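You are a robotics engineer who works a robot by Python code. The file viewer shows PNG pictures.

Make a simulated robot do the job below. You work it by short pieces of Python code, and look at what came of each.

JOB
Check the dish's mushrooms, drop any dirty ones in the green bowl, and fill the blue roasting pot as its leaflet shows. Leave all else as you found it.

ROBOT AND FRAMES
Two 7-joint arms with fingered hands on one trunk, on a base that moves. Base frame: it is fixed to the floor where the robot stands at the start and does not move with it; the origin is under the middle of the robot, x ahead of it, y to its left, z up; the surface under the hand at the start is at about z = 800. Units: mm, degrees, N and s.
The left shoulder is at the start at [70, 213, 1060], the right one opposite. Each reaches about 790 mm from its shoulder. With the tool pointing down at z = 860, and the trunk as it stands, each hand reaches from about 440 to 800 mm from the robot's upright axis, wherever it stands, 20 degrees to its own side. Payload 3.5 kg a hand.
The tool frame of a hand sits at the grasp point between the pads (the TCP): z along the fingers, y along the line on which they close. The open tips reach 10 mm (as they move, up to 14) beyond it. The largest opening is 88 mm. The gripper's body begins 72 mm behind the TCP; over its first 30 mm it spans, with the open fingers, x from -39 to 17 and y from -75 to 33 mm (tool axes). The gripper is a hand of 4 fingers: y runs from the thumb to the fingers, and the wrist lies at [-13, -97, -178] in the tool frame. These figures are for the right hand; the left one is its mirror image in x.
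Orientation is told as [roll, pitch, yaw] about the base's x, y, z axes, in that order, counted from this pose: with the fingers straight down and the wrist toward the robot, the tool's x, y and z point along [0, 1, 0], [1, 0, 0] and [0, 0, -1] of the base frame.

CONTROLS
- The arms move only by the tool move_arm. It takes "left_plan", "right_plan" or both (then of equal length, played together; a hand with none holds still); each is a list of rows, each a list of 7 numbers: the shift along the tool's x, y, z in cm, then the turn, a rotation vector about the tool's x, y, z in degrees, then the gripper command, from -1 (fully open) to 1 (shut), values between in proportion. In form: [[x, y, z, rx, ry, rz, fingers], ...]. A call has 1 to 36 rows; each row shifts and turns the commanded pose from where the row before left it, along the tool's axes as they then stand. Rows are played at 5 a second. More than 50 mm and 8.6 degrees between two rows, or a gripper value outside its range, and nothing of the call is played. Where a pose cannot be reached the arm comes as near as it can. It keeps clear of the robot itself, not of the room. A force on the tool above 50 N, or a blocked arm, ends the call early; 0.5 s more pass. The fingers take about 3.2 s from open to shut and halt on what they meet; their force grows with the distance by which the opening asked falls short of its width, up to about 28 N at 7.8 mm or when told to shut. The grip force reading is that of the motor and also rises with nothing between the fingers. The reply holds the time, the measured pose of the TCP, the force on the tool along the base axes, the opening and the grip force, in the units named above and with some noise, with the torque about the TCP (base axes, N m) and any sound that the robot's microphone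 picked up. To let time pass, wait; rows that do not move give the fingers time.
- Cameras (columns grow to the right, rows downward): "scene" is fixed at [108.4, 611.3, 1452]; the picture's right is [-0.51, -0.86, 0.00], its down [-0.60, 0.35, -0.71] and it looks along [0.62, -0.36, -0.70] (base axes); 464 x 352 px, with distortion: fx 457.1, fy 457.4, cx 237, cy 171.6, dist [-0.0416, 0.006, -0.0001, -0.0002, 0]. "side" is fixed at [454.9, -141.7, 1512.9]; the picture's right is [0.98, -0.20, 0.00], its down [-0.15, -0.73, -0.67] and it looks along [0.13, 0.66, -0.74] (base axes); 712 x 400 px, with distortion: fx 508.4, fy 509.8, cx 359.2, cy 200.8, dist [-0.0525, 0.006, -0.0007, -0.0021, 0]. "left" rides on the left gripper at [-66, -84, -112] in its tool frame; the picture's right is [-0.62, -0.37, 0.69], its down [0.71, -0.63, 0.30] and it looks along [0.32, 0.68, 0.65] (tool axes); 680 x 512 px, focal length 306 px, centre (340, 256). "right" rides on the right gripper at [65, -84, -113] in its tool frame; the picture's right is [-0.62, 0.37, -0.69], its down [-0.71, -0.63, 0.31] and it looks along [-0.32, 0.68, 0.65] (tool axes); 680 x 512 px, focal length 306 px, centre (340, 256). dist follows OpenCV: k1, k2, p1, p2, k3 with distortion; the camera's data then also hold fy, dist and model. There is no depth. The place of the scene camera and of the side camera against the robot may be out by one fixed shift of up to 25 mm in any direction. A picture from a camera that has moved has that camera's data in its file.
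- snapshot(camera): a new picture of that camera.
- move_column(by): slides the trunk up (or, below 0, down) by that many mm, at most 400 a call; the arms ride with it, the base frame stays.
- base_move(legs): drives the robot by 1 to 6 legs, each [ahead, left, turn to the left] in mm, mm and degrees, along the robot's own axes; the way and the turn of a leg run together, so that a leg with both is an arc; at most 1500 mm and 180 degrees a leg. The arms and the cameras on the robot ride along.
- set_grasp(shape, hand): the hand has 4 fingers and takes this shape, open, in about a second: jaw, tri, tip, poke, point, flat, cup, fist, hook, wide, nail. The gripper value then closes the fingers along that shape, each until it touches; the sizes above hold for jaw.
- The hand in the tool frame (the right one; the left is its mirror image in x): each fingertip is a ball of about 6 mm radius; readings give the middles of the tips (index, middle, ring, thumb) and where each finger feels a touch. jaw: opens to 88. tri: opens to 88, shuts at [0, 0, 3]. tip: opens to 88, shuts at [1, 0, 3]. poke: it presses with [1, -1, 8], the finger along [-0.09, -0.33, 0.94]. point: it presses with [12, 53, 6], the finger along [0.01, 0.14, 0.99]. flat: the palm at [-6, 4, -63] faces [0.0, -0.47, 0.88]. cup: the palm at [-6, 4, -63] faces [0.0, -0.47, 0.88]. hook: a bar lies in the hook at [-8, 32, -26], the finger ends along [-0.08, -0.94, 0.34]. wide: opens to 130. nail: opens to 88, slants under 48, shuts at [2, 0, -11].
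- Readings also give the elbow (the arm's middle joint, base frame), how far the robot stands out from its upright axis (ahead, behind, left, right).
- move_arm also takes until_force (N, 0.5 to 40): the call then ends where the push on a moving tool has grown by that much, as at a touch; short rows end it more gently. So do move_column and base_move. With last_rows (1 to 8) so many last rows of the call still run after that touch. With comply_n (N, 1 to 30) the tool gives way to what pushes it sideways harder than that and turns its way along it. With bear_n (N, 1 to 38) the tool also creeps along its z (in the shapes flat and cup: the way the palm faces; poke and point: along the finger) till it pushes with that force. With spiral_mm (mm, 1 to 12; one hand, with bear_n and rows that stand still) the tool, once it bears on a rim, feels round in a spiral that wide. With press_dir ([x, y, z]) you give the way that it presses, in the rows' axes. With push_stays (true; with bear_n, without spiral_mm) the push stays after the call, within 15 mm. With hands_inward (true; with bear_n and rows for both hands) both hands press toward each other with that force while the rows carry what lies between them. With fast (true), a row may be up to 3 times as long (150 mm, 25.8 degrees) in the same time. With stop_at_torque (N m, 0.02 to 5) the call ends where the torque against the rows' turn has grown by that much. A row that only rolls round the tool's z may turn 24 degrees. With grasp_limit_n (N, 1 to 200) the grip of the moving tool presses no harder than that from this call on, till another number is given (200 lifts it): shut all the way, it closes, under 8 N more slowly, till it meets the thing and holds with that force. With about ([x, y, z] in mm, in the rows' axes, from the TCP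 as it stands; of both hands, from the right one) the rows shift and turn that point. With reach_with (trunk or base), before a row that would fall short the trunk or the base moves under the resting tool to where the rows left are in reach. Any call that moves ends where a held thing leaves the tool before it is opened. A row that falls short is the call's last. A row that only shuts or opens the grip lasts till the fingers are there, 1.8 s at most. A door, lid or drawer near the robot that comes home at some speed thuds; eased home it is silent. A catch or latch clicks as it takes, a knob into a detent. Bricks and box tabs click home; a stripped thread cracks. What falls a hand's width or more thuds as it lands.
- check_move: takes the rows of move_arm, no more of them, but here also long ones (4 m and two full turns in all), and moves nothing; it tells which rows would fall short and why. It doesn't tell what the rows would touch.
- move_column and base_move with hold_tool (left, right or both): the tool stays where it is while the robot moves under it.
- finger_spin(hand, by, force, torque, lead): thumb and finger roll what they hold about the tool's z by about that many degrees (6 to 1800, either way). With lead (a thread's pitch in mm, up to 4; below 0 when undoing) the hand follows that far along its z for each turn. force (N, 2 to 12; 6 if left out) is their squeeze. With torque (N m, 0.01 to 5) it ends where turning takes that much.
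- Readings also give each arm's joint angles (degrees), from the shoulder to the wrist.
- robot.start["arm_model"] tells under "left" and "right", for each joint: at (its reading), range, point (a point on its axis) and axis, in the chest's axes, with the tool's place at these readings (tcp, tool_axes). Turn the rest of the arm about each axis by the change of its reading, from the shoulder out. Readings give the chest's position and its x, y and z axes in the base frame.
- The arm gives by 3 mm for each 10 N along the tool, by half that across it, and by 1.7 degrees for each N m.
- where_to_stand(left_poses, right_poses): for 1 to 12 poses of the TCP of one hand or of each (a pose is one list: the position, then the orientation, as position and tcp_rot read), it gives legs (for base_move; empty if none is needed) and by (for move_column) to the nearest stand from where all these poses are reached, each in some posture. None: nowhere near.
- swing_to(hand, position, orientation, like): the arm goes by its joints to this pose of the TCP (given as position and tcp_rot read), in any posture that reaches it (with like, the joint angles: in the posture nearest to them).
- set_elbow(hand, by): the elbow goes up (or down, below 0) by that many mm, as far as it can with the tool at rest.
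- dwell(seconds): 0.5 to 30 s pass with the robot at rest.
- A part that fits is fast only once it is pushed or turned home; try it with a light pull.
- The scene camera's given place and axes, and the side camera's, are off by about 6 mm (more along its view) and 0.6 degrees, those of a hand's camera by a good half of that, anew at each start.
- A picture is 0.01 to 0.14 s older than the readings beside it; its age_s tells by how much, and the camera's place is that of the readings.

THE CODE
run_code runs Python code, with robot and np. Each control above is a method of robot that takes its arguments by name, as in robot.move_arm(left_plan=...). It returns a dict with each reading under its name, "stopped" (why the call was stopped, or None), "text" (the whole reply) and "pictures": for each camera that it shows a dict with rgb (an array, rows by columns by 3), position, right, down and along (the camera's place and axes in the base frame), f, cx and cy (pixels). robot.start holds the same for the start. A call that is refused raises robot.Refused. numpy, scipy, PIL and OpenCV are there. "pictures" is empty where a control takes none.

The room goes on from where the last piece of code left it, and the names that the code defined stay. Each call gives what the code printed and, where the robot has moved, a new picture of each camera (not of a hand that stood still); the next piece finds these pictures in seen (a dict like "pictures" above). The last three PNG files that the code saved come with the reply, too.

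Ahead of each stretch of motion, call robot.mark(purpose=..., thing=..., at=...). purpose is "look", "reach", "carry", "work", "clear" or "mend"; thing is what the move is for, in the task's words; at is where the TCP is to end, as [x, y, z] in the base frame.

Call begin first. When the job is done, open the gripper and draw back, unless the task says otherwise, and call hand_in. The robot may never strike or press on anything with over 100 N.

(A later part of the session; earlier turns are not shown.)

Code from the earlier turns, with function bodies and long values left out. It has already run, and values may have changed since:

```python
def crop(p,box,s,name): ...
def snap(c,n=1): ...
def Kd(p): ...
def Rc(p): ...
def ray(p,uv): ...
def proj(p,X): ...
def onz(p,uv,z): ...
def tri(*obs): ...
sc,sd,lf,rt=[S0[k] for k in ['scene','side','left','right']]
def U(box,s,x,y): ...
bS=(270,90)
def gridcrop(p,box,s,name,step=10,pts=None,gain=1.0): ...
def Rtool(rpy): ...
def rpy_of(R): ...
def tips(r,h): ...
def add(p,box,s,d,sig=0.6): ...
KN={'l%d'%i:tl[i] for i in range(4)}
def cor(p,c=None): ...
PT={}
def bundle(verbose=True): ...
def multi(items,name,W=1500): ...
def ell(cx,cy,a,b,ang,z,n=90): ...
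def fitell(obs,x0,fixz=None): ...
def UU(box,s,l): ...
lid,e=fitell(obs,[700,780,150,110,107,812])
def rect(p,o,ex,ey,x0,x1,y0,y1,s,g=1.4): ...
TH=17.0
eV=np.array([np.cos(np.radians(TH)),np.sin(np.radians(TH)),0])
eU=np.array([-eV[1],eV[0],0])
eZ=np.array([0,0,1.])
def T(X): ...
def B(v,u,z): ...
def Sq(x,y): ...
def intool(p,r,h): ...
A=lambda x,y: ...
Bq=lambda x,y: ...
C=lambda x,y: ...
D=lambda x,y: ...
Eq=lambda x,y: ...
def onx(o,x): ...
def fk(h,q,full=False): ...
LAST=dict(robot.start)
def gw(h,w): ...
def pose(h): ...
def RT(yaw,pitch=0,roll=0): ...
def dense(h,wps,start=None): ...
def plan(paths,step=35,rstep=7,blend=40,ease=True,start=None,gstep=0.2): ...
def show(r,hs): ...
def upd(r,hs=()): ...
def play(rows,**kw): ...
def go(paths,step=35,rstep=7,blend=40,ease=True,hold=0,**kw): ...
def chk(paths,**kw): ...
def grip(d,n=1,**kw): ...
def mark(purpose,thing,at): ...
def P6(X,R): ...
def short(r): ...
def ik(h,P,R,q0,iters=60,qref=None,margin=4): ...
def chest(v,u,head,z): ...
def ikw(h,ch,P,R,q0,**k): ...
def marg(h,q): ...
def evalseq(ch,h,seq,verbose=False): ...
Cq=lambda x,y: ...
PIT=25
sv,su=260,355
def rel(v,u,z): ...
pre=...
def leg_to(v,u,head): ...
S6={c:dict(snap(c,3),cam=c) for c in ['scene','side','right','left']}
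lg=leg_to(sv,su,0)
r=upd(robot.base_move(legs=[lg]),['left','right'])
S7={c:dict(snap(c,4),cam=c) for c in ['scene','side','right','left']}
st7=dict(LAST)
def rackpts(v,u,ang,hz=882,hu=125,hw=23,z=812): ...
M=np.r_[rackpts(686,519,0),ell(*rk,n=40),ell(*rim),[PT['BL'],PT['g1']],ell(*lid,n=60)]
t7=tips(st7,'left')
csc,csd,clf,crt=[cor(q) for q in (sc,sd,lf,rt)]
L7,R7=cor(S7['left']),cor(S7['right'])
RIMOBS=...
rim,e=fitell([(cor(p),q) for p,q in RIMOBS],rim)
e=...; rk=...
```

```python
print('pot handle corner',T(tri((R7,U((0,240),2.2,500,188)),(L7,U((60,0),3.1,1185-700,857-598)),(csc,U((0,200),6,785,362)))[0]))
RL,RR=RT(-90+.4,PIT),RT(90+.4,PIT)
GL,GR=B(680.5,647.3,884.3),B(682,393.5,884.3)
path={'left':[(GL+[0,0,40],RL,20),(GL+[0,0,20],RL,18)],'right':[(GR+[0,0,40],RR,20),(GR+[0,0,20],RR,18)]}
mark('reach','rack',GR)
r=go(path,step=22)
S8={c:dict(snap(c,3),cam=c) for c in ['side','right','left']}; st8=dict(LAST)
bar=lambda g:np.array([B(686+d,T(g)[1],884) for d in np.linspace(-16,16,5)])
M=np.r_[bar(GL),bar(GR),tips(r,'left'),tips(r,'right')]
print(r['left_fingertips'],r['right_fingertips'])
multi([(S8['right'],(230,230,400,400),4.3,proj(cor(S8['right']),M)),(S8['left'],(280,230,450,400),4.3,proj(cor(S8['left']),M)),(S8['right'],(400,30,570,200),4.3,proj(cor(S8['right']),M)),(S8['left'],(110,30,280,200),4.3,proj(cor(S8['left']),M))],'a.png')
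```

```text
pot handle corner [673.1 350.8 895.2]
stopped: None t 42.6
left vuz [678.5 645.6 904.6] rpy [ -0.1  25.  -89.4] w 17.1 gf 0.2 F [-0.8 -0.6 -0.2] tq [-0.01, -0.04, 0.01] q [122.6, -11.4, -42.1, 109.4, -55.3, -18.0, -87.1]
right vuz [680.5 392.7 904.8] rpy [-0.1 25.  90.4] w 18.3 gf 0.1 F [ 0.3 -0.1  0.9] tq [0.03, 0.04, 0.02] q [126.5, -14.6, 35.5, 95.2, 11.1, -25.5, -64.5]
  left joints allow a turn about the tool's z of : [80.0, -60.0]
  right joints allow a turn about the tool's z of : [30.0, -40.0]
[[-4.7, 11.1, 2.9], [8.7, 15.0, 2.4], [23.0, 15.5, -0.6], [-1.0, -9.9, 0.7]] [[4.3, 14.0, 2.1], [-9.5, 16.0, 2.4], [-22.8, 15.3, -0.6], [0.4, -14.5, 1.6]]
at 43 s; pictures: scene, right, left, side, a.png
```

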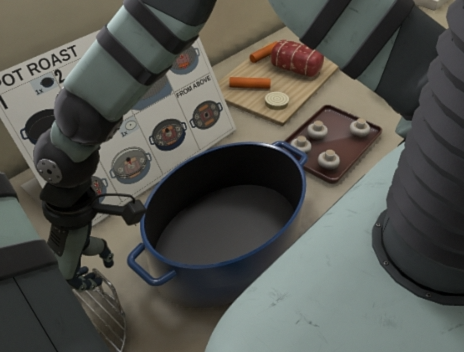

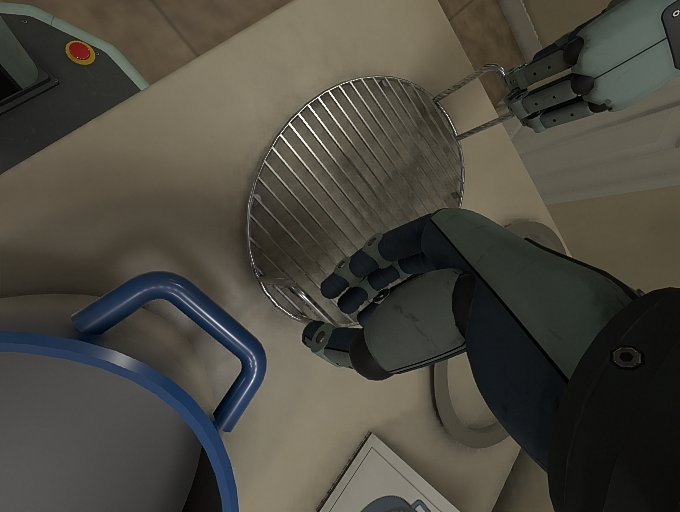

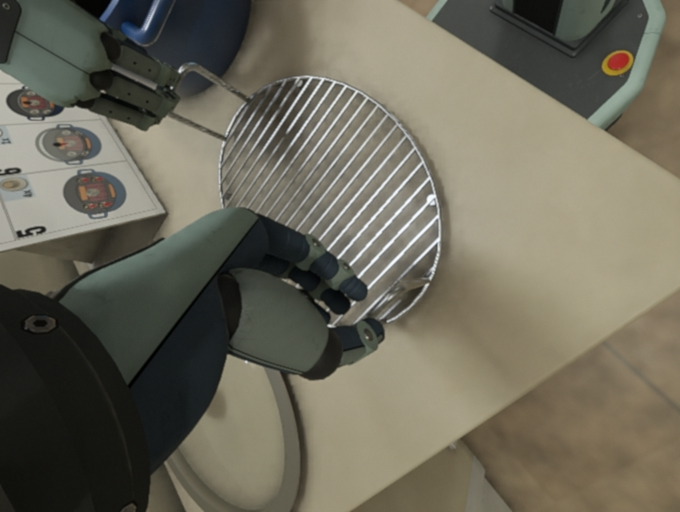

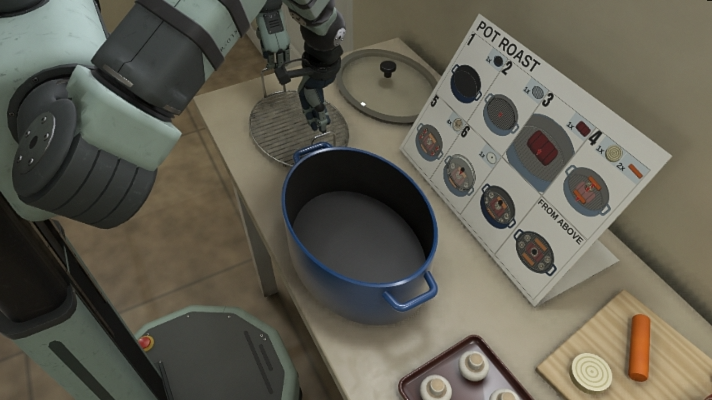

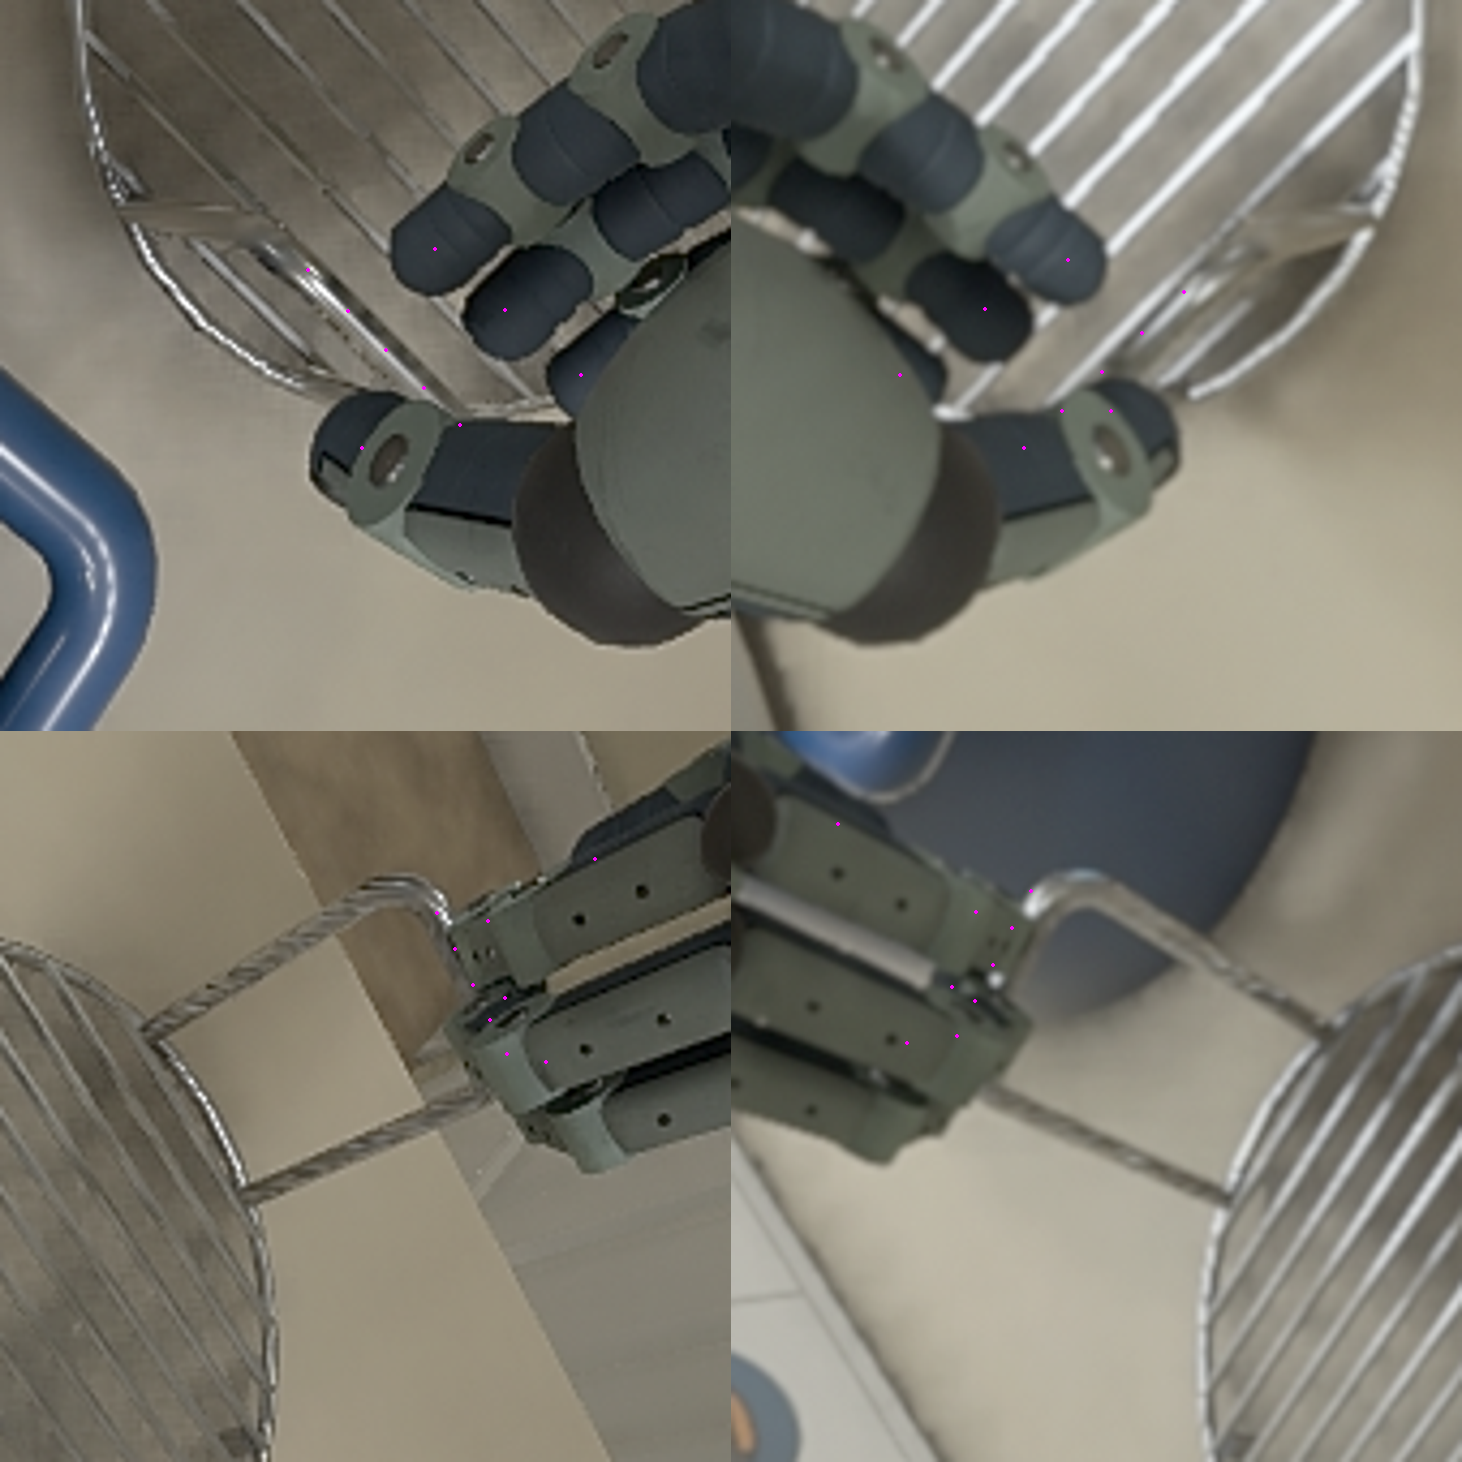

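```python
GL,GR=B(681,647.5,883),B(682,393.3,883)
r=go({'left':[(GL,RL)],'right':[(GR,RR)]},step=7,until_force=4)
if not short(r):
    r=grip({'left':0,'right':0},n=3,grasp_limit_n=14)
    print(r['left_fingertips'],r['right_fingertips'])
S9={c:dict(snap(c,3),cam=c) for c in ['side','right','left']}; st9=dict(LAST)
M=np.r_[tips(r,'left'),tips(r,'right'),ell(*rk)]
multi([(S9['right'],(230,230,400,400),4.3,proj(cor(S9['right']),M)),(S9['left'],(280,230,450,400),4.3,proj(cor(S9['left']),M)),(S9['right'],(400,30,570,200),4.3,proj(cor(S9['right']),M)),(S9['left'],(110,30,280,200),4.3,proj(cor(S9['left']),M))],'a.png')
```

```text
stopped: None t 44.1
left vuz [682.3 647.7 882.3] rpy [ -0.1  25.  -89.4] w 20.4 gf 0.1 F [0.2 0.9 0.3] tq [-0.01, 0.0, 0.01] q [119.0, -10.1, -41.0, 107.2, -54.0, -15.7, -87.2]
right vuz [682.6 393.9 881.7] rpy [-0.1 25.  90.4] w 19.3 gf 0.1 F [-0.8  1.  -0.6] tq [0.0, 0.01, 0.01] q [121.4, -14.0, 36.5, 93.2, 14.8, -23.1, -67.4]
  left joints allow a turn about the tool's z of : [80.0, -60.0]
  right joints allow a turn about the tool's z of : [40.0, -40.0]
stopped: None t 46.3
left vuz [682.4 648.1 882.1] rpy [  0.   25.  -89.5] w 0.4 gf 14.0 F [-0.2  1.5 -0.8] tq [-0.04, -0.07, -0.1] q [118.9, -10.0, -41.0, 107.2, -54.0, -15.6, -87.4]
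right vuz [682.7 393.4 881.3] rpy [-0.1 25.  90.5] w 2.0 gf 14.7 F [-0.  -1.5 -0.3] tq [0.05, 0.01, 0.13] q [121.4, -14.0, 36.4, 93.3, 14.7, -23.1, -67.6]
  left_mean force : [0.09, -0.1, -0.09]
  left_touch : [[-5.1, 1.3, 0.0], [10.8, 1.0, 1.3], [23.7, 3.1, 2.0], [-0.4, -3.6, 0.0]]
  right_mean force : [-0.07, -0.06, -0.09]
  right_touch : [[4.1, 2.1, -2.4], [-8.8, 1.7, 0.0], [-25.2, 5.4, 2.0], [-0.1, -3.1, -1.5]]
  left joints allow a turn about the tool's z of : [80.0, -60.0]
  right joints allow a turn about the tool's z of : [40.0, -40.0]
[[-5.2, 2.8, 2.3], [9.8, 4.5, 2.5], [23.4, 6.6, 0.2], [0.6, -6.9, 1.6]] [[3.6, 4.0, 1.4], [-9.0, 5.3, 3.0], [-23.0, 8.9, 0.2], [0.0, -6.0, 2.1]]
at 46 s; pictures: scene, right, left, side, a.png
```

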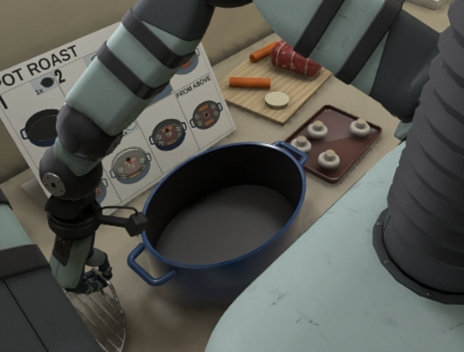

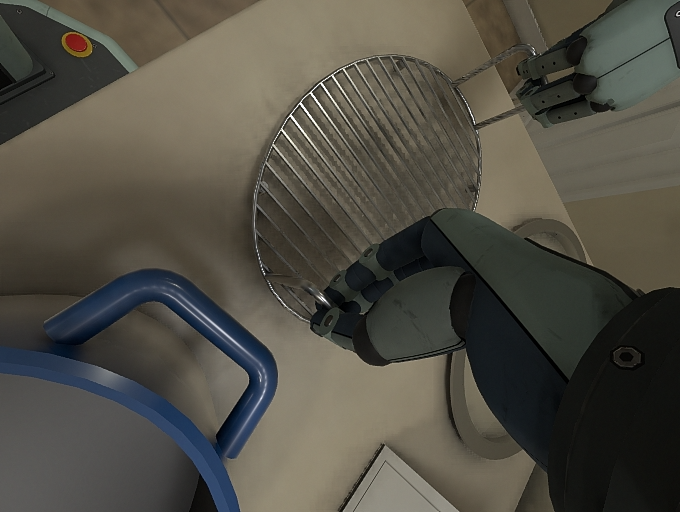

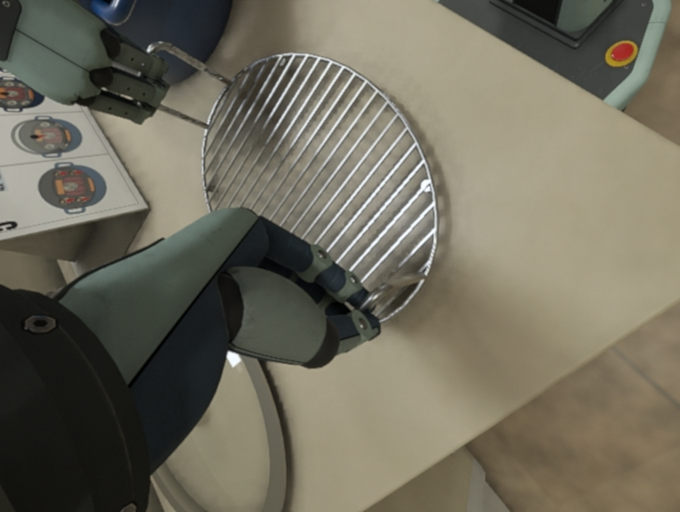

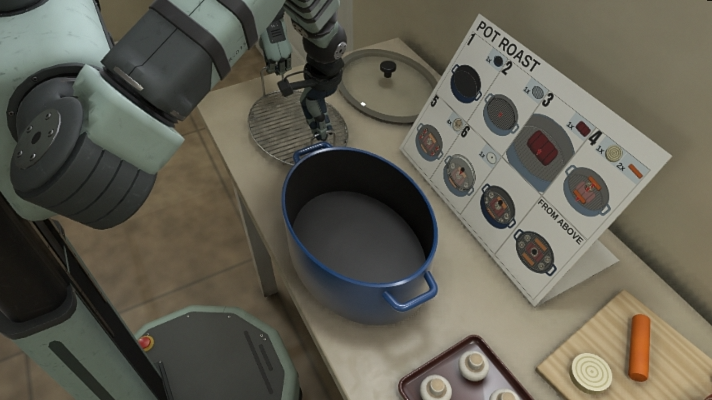

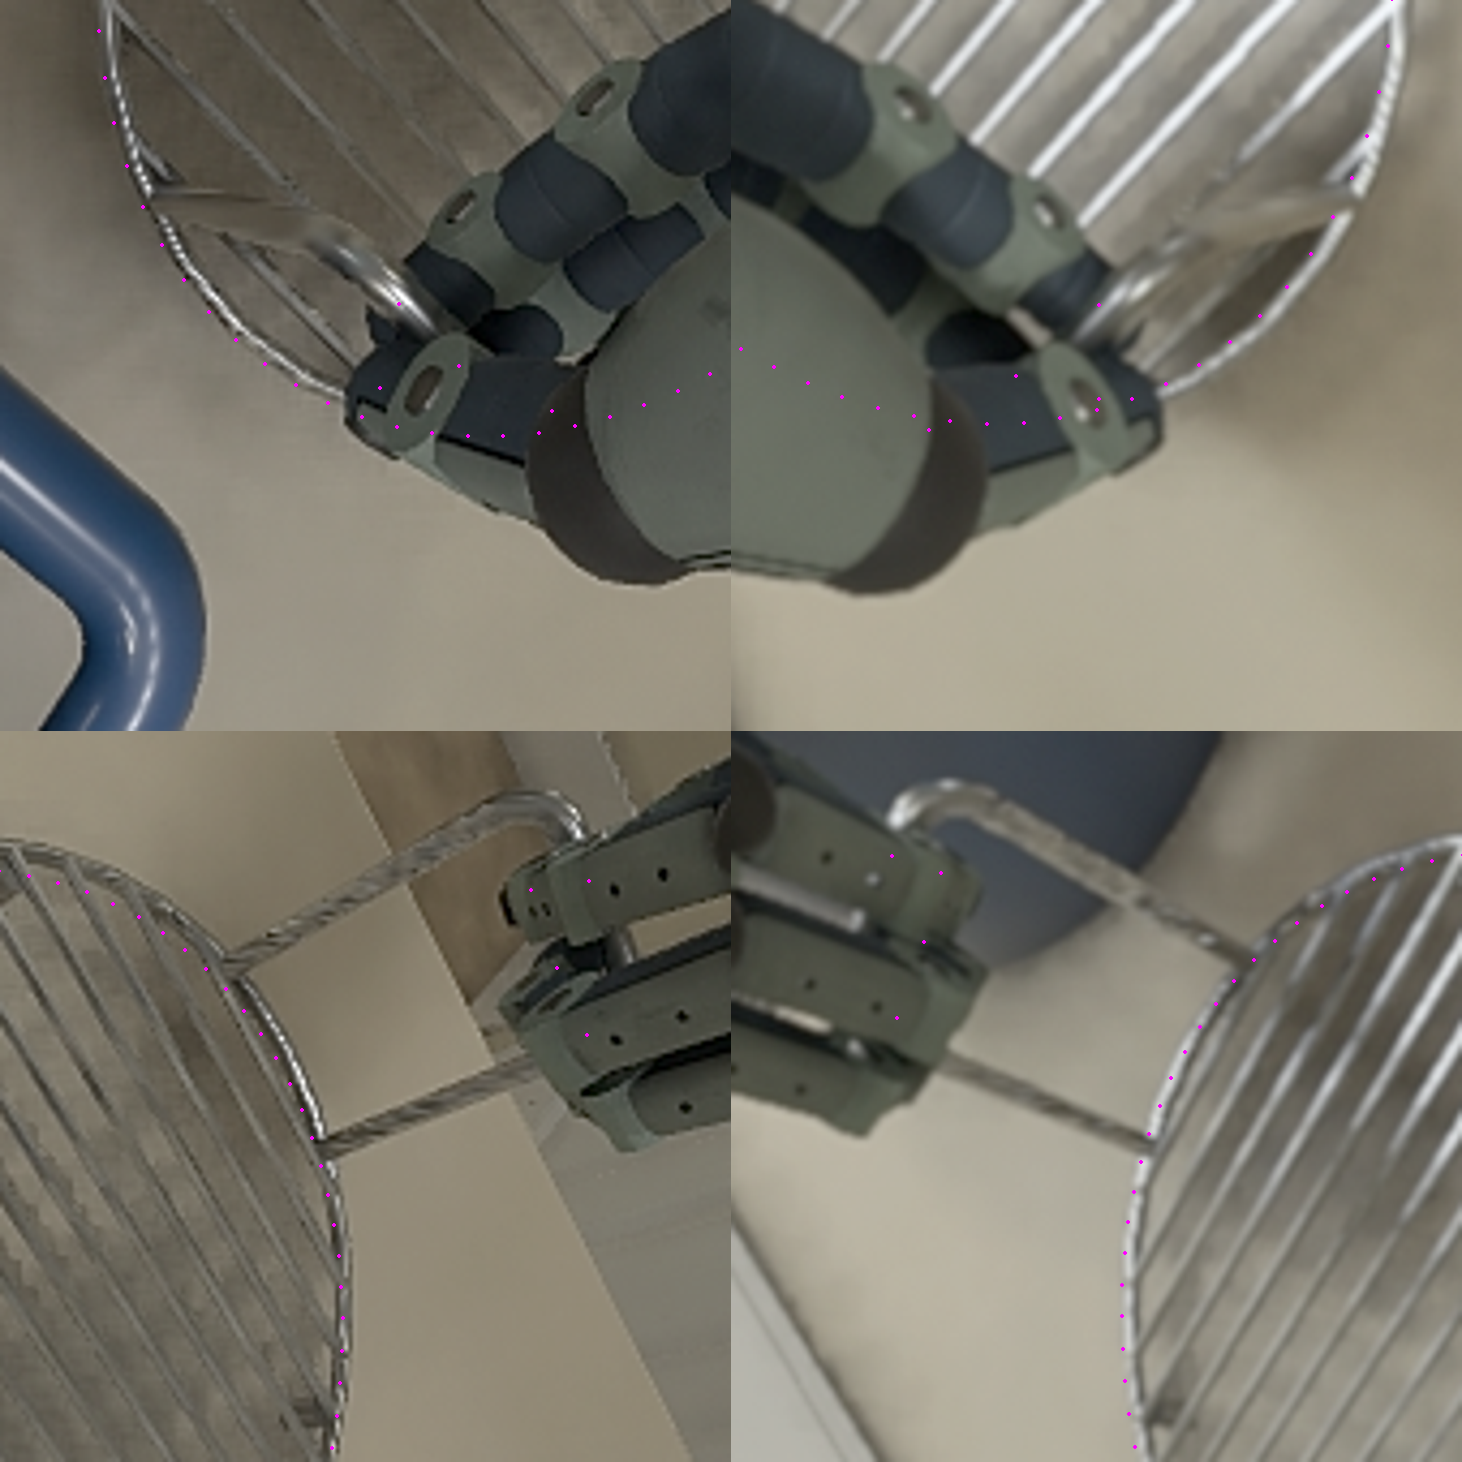

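```python
POT=np.array([rim[0],rim[1],0]); PV,PU=T(POT)[:2]
def both(ds):
    return {h:[(pose(h)[0]+d,None) for d in ds] for h in('left','right')}
D=B(PV-685.5,PU-520.6,0)
path=both([[0,0,20],[0,0,142],D+[0,0,142],D+[0,0,122]])
c=chk(both([[0,0,142],D+[0,0,142],D+[0,0,4]]))
if 'every row' in c['text']:
    mark('carry','rack',pose('right')[0]+D+[0,0,6])
    r=go(path,step=[12,25,28,15],blend=25)
    S10={c:dict(snap(c,3),cam=c) for c in ['side','right','left','scene']}; st10=dict(LAST)
    M=np.r_[ell(rim[0],rim[1],133,96.6,107.4,813+122,60),ell(*rim,n=60)]
    multi([(S10['right'],(200,0,540,380),2.2,proj(cor(S10['right']),M)),(S10['left'],(150,0,490,380),2.2,proj(cor(S10['left']),M)),(S10['side'],(265,110,455,320),3.4,proj(cor(S10['side']),M)),(S10['scene'],(120,110,330,300),3.7,proj(cor(S10['scene']),M))],'a.png')
```

```text
19 every row is in reach
left fingertips at the last pose, as now bent (base frame): [[519.0, 475.0, 882.0], [534.0, 478.0, 881.0], [547.0, 478.0, 883.0], [521.0, 485.0, 887.0]]
right fingertips at the last pose, as now bent (base frame): [[596.0, 236.0, 882.0], [608.0, 240.0, 880.0], [620.0, 248.0, 882.0], [602.0, 228.0, 886.0]]
stopped: None t 51.0
left vuz [ 640.1  302.4 1004.2] rpy [ -0.2  25.1 -89.7] w 0.0 gf 14.3 F [-0.8  4.1 -0.2] tq [0.01, -0.01, -0.07] q [147.4, -12.9, 37.7, 106.0, 1.4, -33.1, -52.8]
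right vuz [ 642.4   46.  1002.6] rpy [-0.1 24.9 90.4] w 0.7 gf 14.3 F [ 0.2 -5.1 -1.5] tq [0.02, 0.05, 0.07] q [159.2, 29.3, 1.0, 121.7, 19.5, -35.7, -112.0]
  left_touch : [[-6.1, 1.4, -1.7], [9.4, -0.2, -0.4], [22.8, 3.0, 2.4], [-1.1, -4.6, -1.5]]
  right_touch : [[3.6, 2.1, -2.6], [-10.4, 2.3, -0.9], [-24.9, 5.2, 0.1], [-0.2, -2.9, -3.0]]
  left joints allow a turn about the tool's z of : [40.0, -30.0]
  right joints allow a turn about the tool's z of : [60.0, -80.0]
at 51 s; pictures: scene, right, left, side, a.png
```

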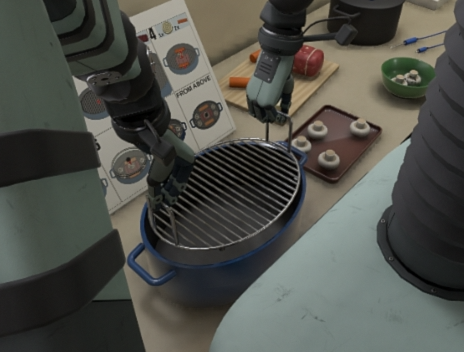

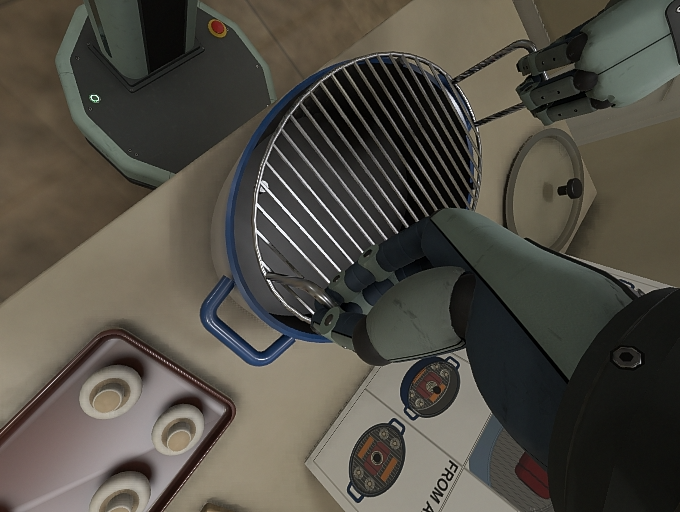

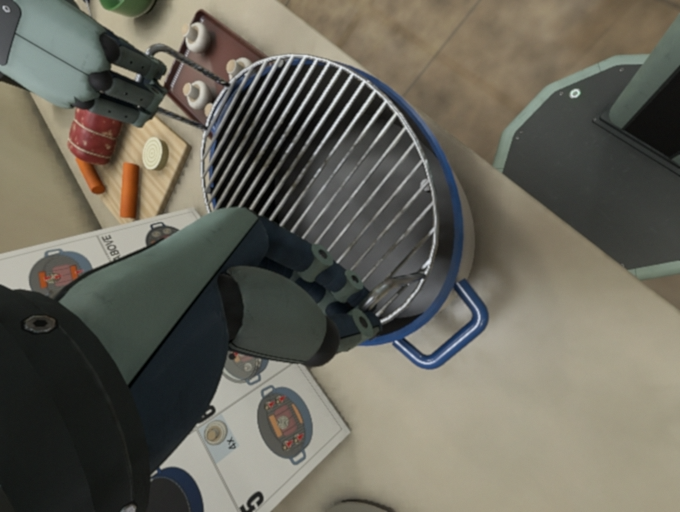

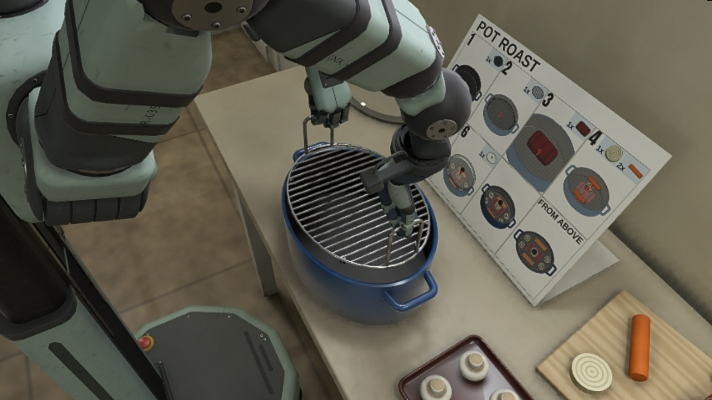

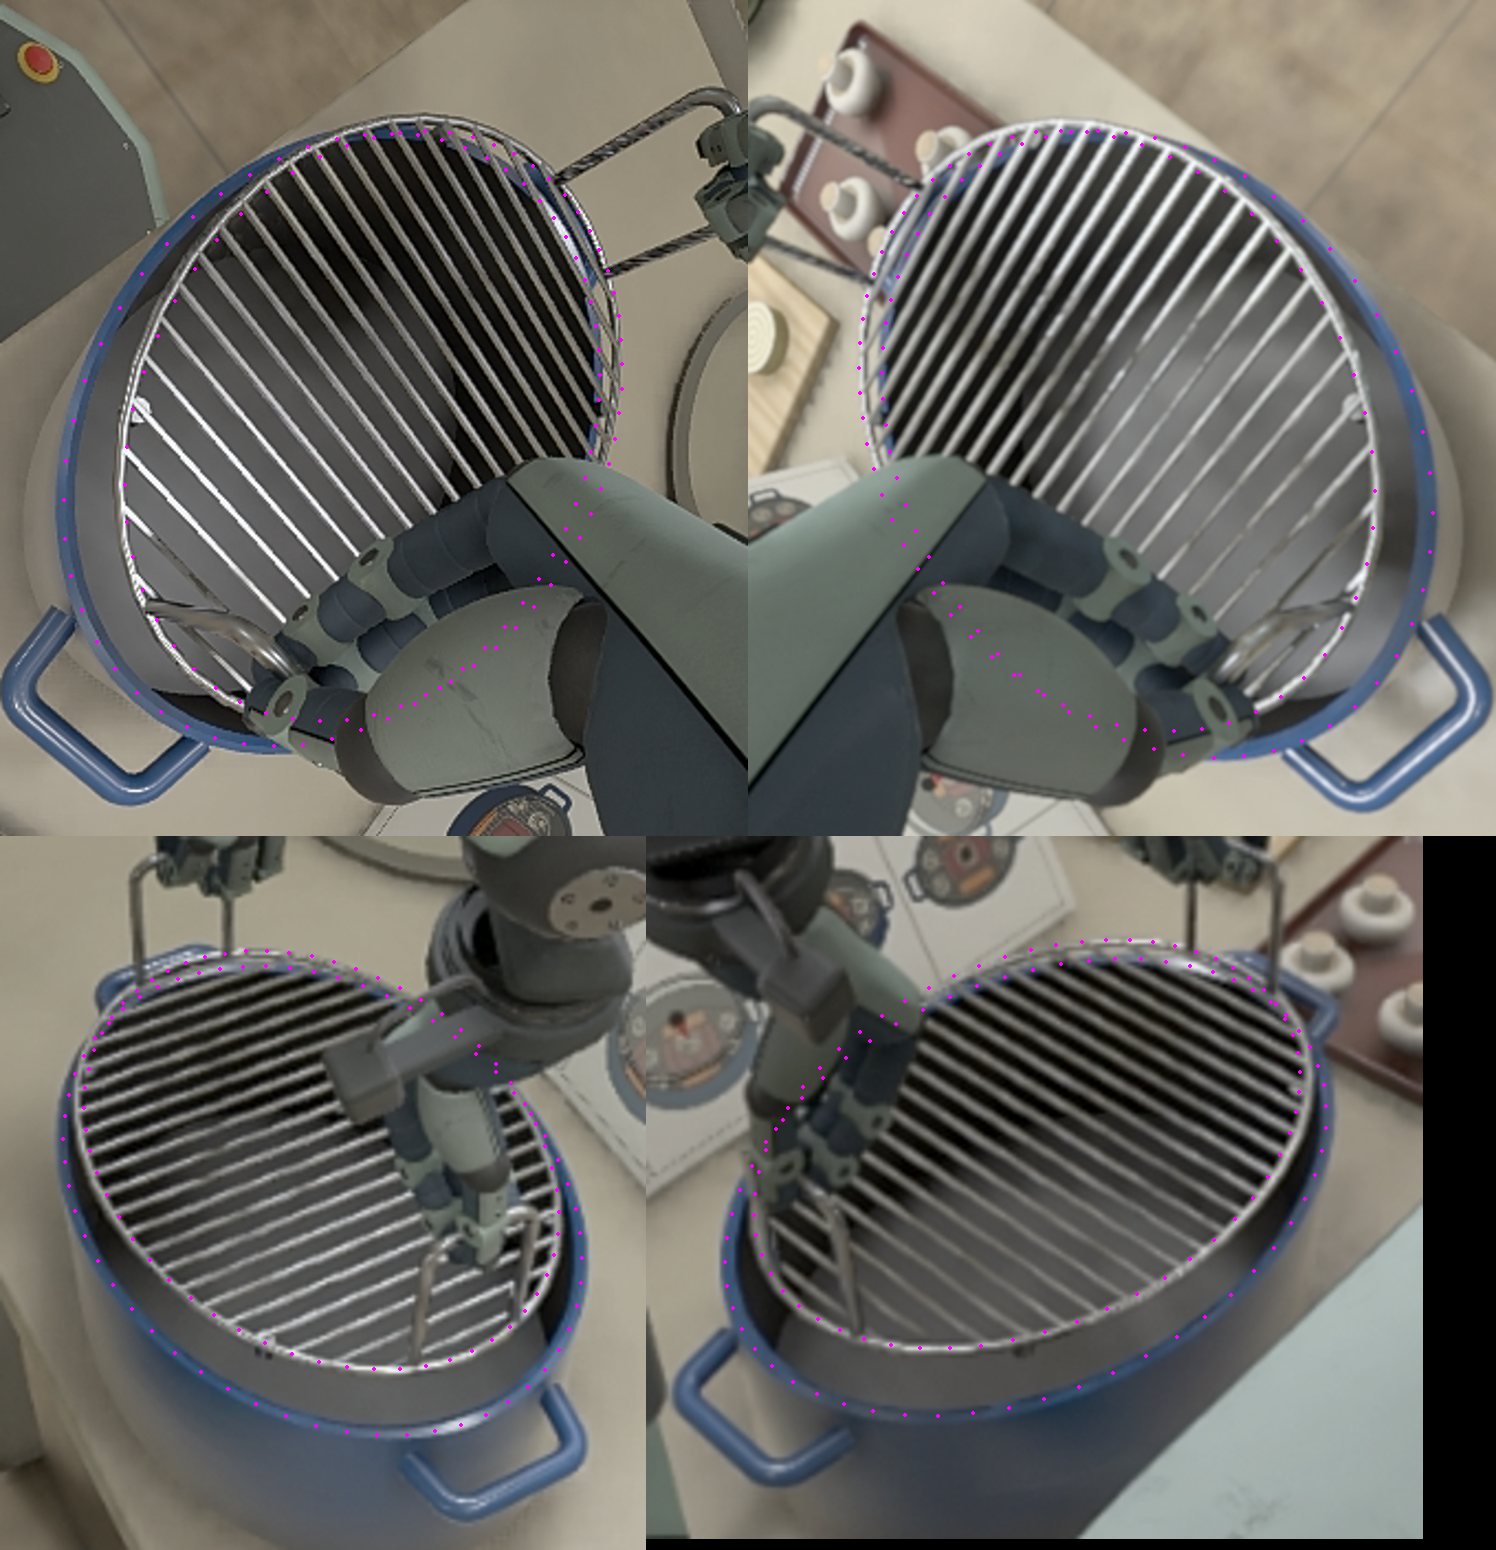

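```python
RL,RR=RT(-90+.2,PIT),RT(90+.2,PIT)
def rk2(z): return {'left':[(B(642.3,304.3,zz),RL) for zz in z],'right':[(B(643.6,48.7,zz),RR) for zz in z]}
r=go(rk2([990,900]),step=[8,16],blend=10)
if not short(r):
    r=go(rk2([882]),step=3,until_force=3,ease=False)
S11={c:dict(snap(c,3),cam=c) for c in ['side','right','left','scene']}; st11=dict(LAST)
M=np.r_[ell(rim[0],rim[1],133,96.6,107.4,818,60)]
multi([(S11['right'],(200,0,540,400),2.1,proj(cor(S11['right']),M)),(S11['left'],(150,0,490,400),2.1,proj(cor(S11['left']),M)),(S11['side'],(265,110,455,320),3.4,proj(cor(S11['side']),M)),(S11['scene'],(120,110,330,300),3.7,proj(cor(S11['scene']),M))],'a.png')
```

```text
stopped: None t 53.3
left vuz [642.2 305.6 899.7] rpy [  0.2  25.2 -89.7] w 0.1 gf 13.8 F [ 0.   4.6 -1. ] tq [-0.02, 0.05, -0.07] q [128.2, -13.5, 38.7, 104.1, 13.2, -18.5, -61.2]
right vuz [643.6  47.9 900.7] rpy [-0.1 24.9 90.4] w 0.8 gf 14.2 F [-1.  -4.  -0.8] tq [0.0, 0.01, 0.09] q [140.1, 31.4, 2.4, 119.9, 14.7, -19.8, -114.1]
  left_touch : [[-5.9, 0.5, -0.8], [8.4, 0.5, 0.1], [22.8, 3.4, 2.3], [-1.7, -3.8, -0.9]]
  right_touch : [[3.1, 2.0, -2.5], [-10.1, 1.7, -0.6], [-24.4, 4.9, 0.3], [-0.6, -2.8, -2.7]]
  left joints allow a turn about the tool's z of : [40.0, -20.0]
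  right joints allow a turn about the tool's z of : [70.0, -90.0]
stopped: stopped in row 7 (right hand): the force on the tool changed by as much as was asked; the commanded pose now lies on the row's line, as far along as the tool got t 55.4
left vuz [642.7 304.5 884.5] rpy [  0.2  25.  -89.6] w 0.5 gf 13.9 F [ 1.   4.9 -0.5] tq [-0.05, -0.04, -0.02] q [124.2, -12.4, 40.0, 103.0, 16.8, -16.6, -63.6]
right vuz [642.1  47.6 883.4] rpy [ 0.2 25.2 90.3] w 0.8 gf 14.2 F [-0.4 -4.4 -1.1] tq [0.0, 0.03, 0.06] q [136.4, 31.4, 2.8, 118.4, 13.8, -18.1, -114.3]
  left_touch : [[-6.1, -0.3, -2.1], [9.3, 0.2, -0.4], [24.4, 4.0, 2.5], [-1.2, -5.6, -3.1]]
  right_touch : [[3.8, 1.4, -3.2], [-8.0, 1.2, -2.2], [-24.7, 5.2, -1.0], [0.4, -3.2, -3.7]]
  left joints allow a turn about the tool's z of : [50.0, -30.0]
  right joints allow a turn about the tool's z of : [70.0, -90.0]
  stopped in row 7 (right hand) : the force on the tool changed by as much as was asked; the commanded pose now lies on the row's line, as far along as the tool got
at 55 s; pictures: scene, right, left, side, a.png
```

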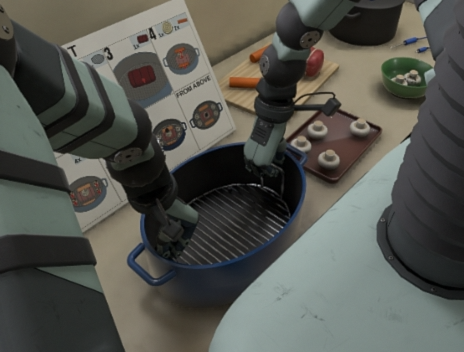

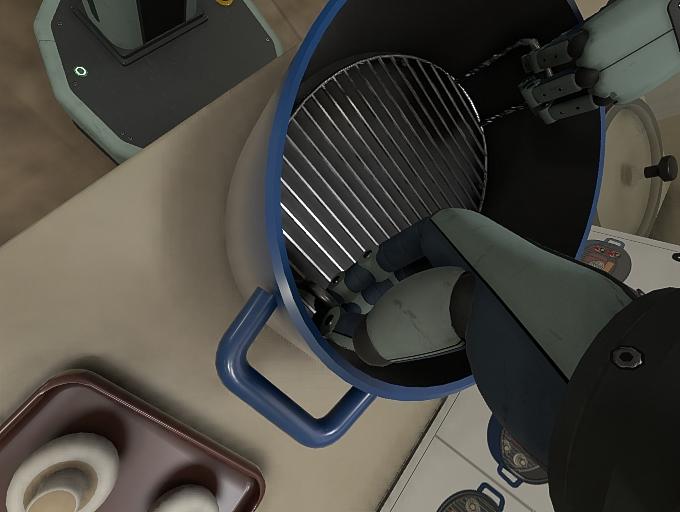

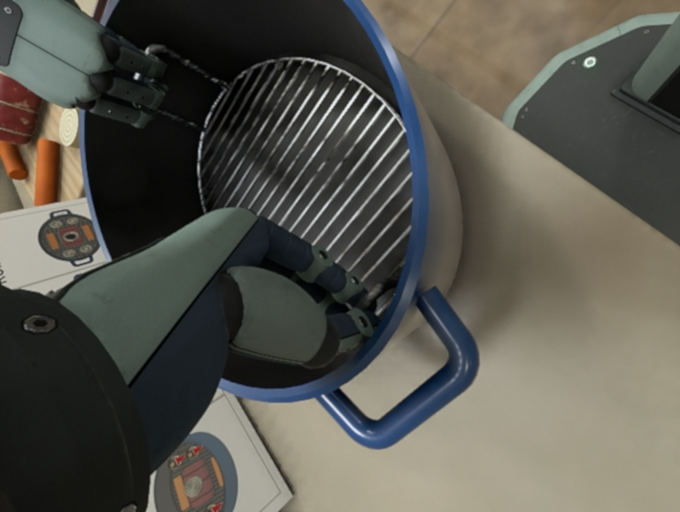

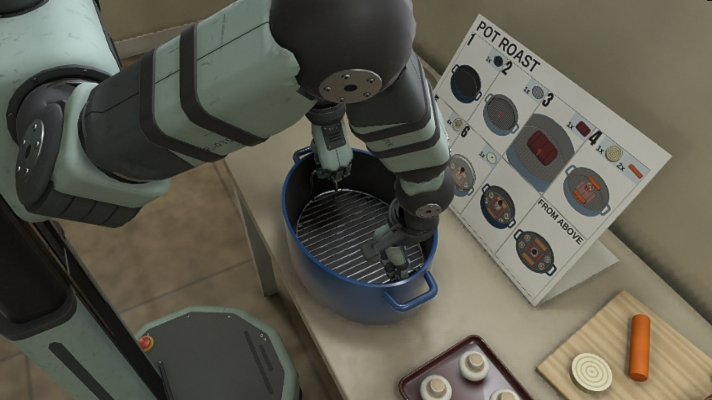

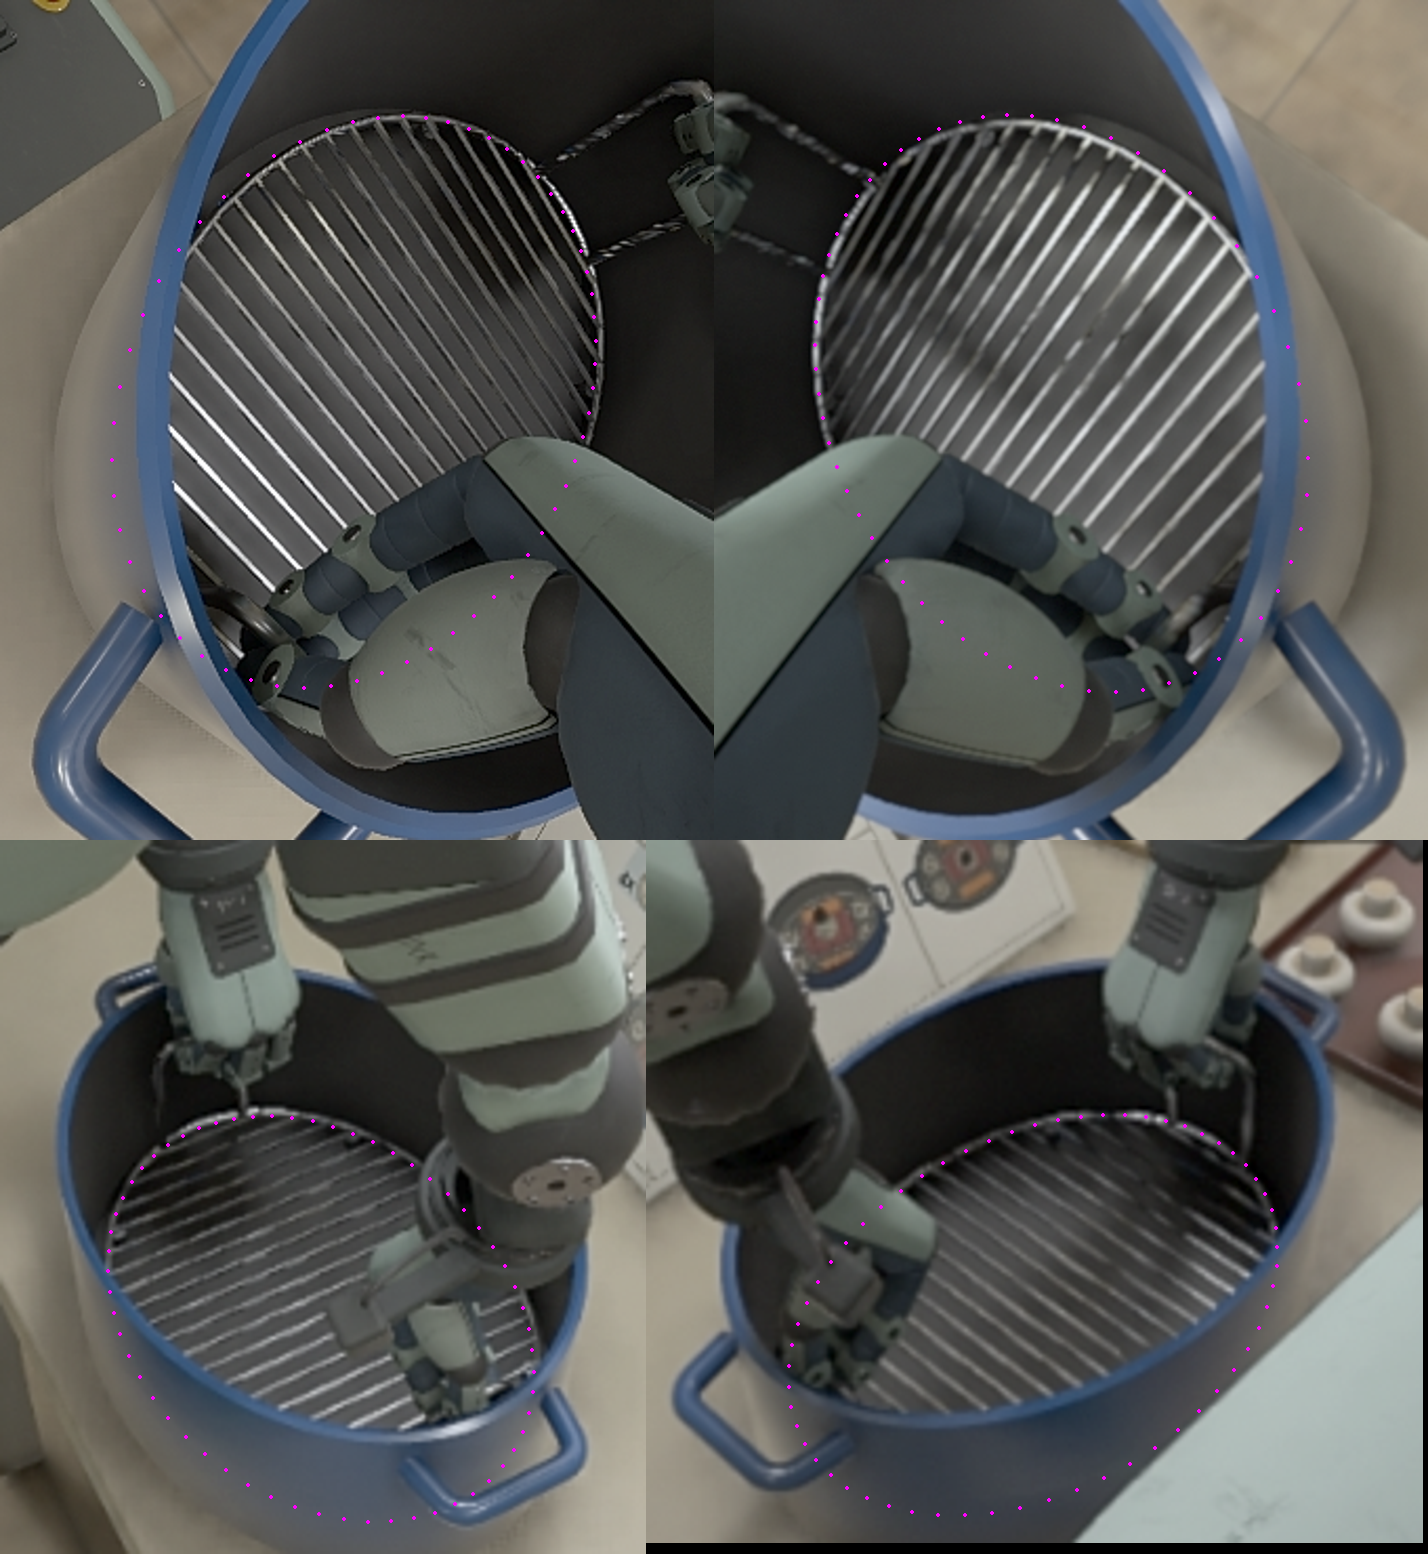

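```python
mark('clear','rack',B(643,55,960))
rows={}
for h,s in(('left',-1),('right',1)):
    t,R=pose(h); d=R.T@(s*eU*0.09)
    rows[h]=[[0,0,0,0,0,0,gw(h,13)]]+[[*map(float,d),0,0,0,gw(h,13)]]*3
r=play(rows); print(r['left_fingertips'],r['right_fingertips'])
r=go({'left':[(pose('left')[0]+B(0,-2,16),None)],'right':[(pose('right')[0]+B(0,2,16),None)]},step=6,until_force=4)
```

```text
stopped: None t 58.3
left vuz [644.5 298.4 885.6] rpy [  0.3  25.  -89.7] w 14.7 gf 0.1 F [-0.2 -1.   1.3] tq [0.01, 0.0, 0.01] q [124.1, -13.0, 40.4, 102.2, 16.9, -17.0, -63.1]
right vuz [642.3  53.4 883.2] rpy [ 0.1 25.  90.1] w 13.4 gf 0.0 F [-0.1 -2.8  0.2] tq [0.01, -0.02, 0.03] q [136.1, 30.8, 3.6, 119.1, 13.8, -17.3, -113.0]
  left_touch : [None, None, None, [-1.7, -17.1, 3.0]]
  right_touch : [None, None, None, [0.1, -8.3, -1.7]]
  left joints allow a turn about the tool's z of : [50.0, -30.0]
  right joints allow a turn about the tool's z of : [70.0, -90.0]
[[-5.6, 12.1, 2.7], [9.0, 12.6, 2.6], [23.8, 13.2, 0.0], [0.1, -14.9, 2.6]] [[4.0, 8.1, 2.4], [-8.9, 9.0, 1.4], [-23.6, 10.4, -0.9], [0.1, -11.6, 2.5]]
stopped: None t 60.2
left vuz [642.9 298.6 899.7] rpy [  0.2  25.  -89.6] w 13.4 gf 0.1 F [-0.4  0.1 -0.1] tq [0.03, -0.01, 0.01] q [126.3, -12.4, 41.5, 102.8, 17.1, -18.7, -62.5]
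right vuz [643.8  57.4 899. ] rpy [ 0.1 25.  90.2] w 12.6 gf 0.1 F [ 0.5  0.5 -0.1] tq [0.02, 0.0, 0.0] q [139.2, 30.3, 3.6, 120.1, 14.5, -19.3, -112.1]
  left joints allow a turn about the tool's z of : [50.0, -30.0]
  right joints allow a turn about the tool's z of : [70.0, -90.0]
at 60 s; pictures: scene, right, left, side
```

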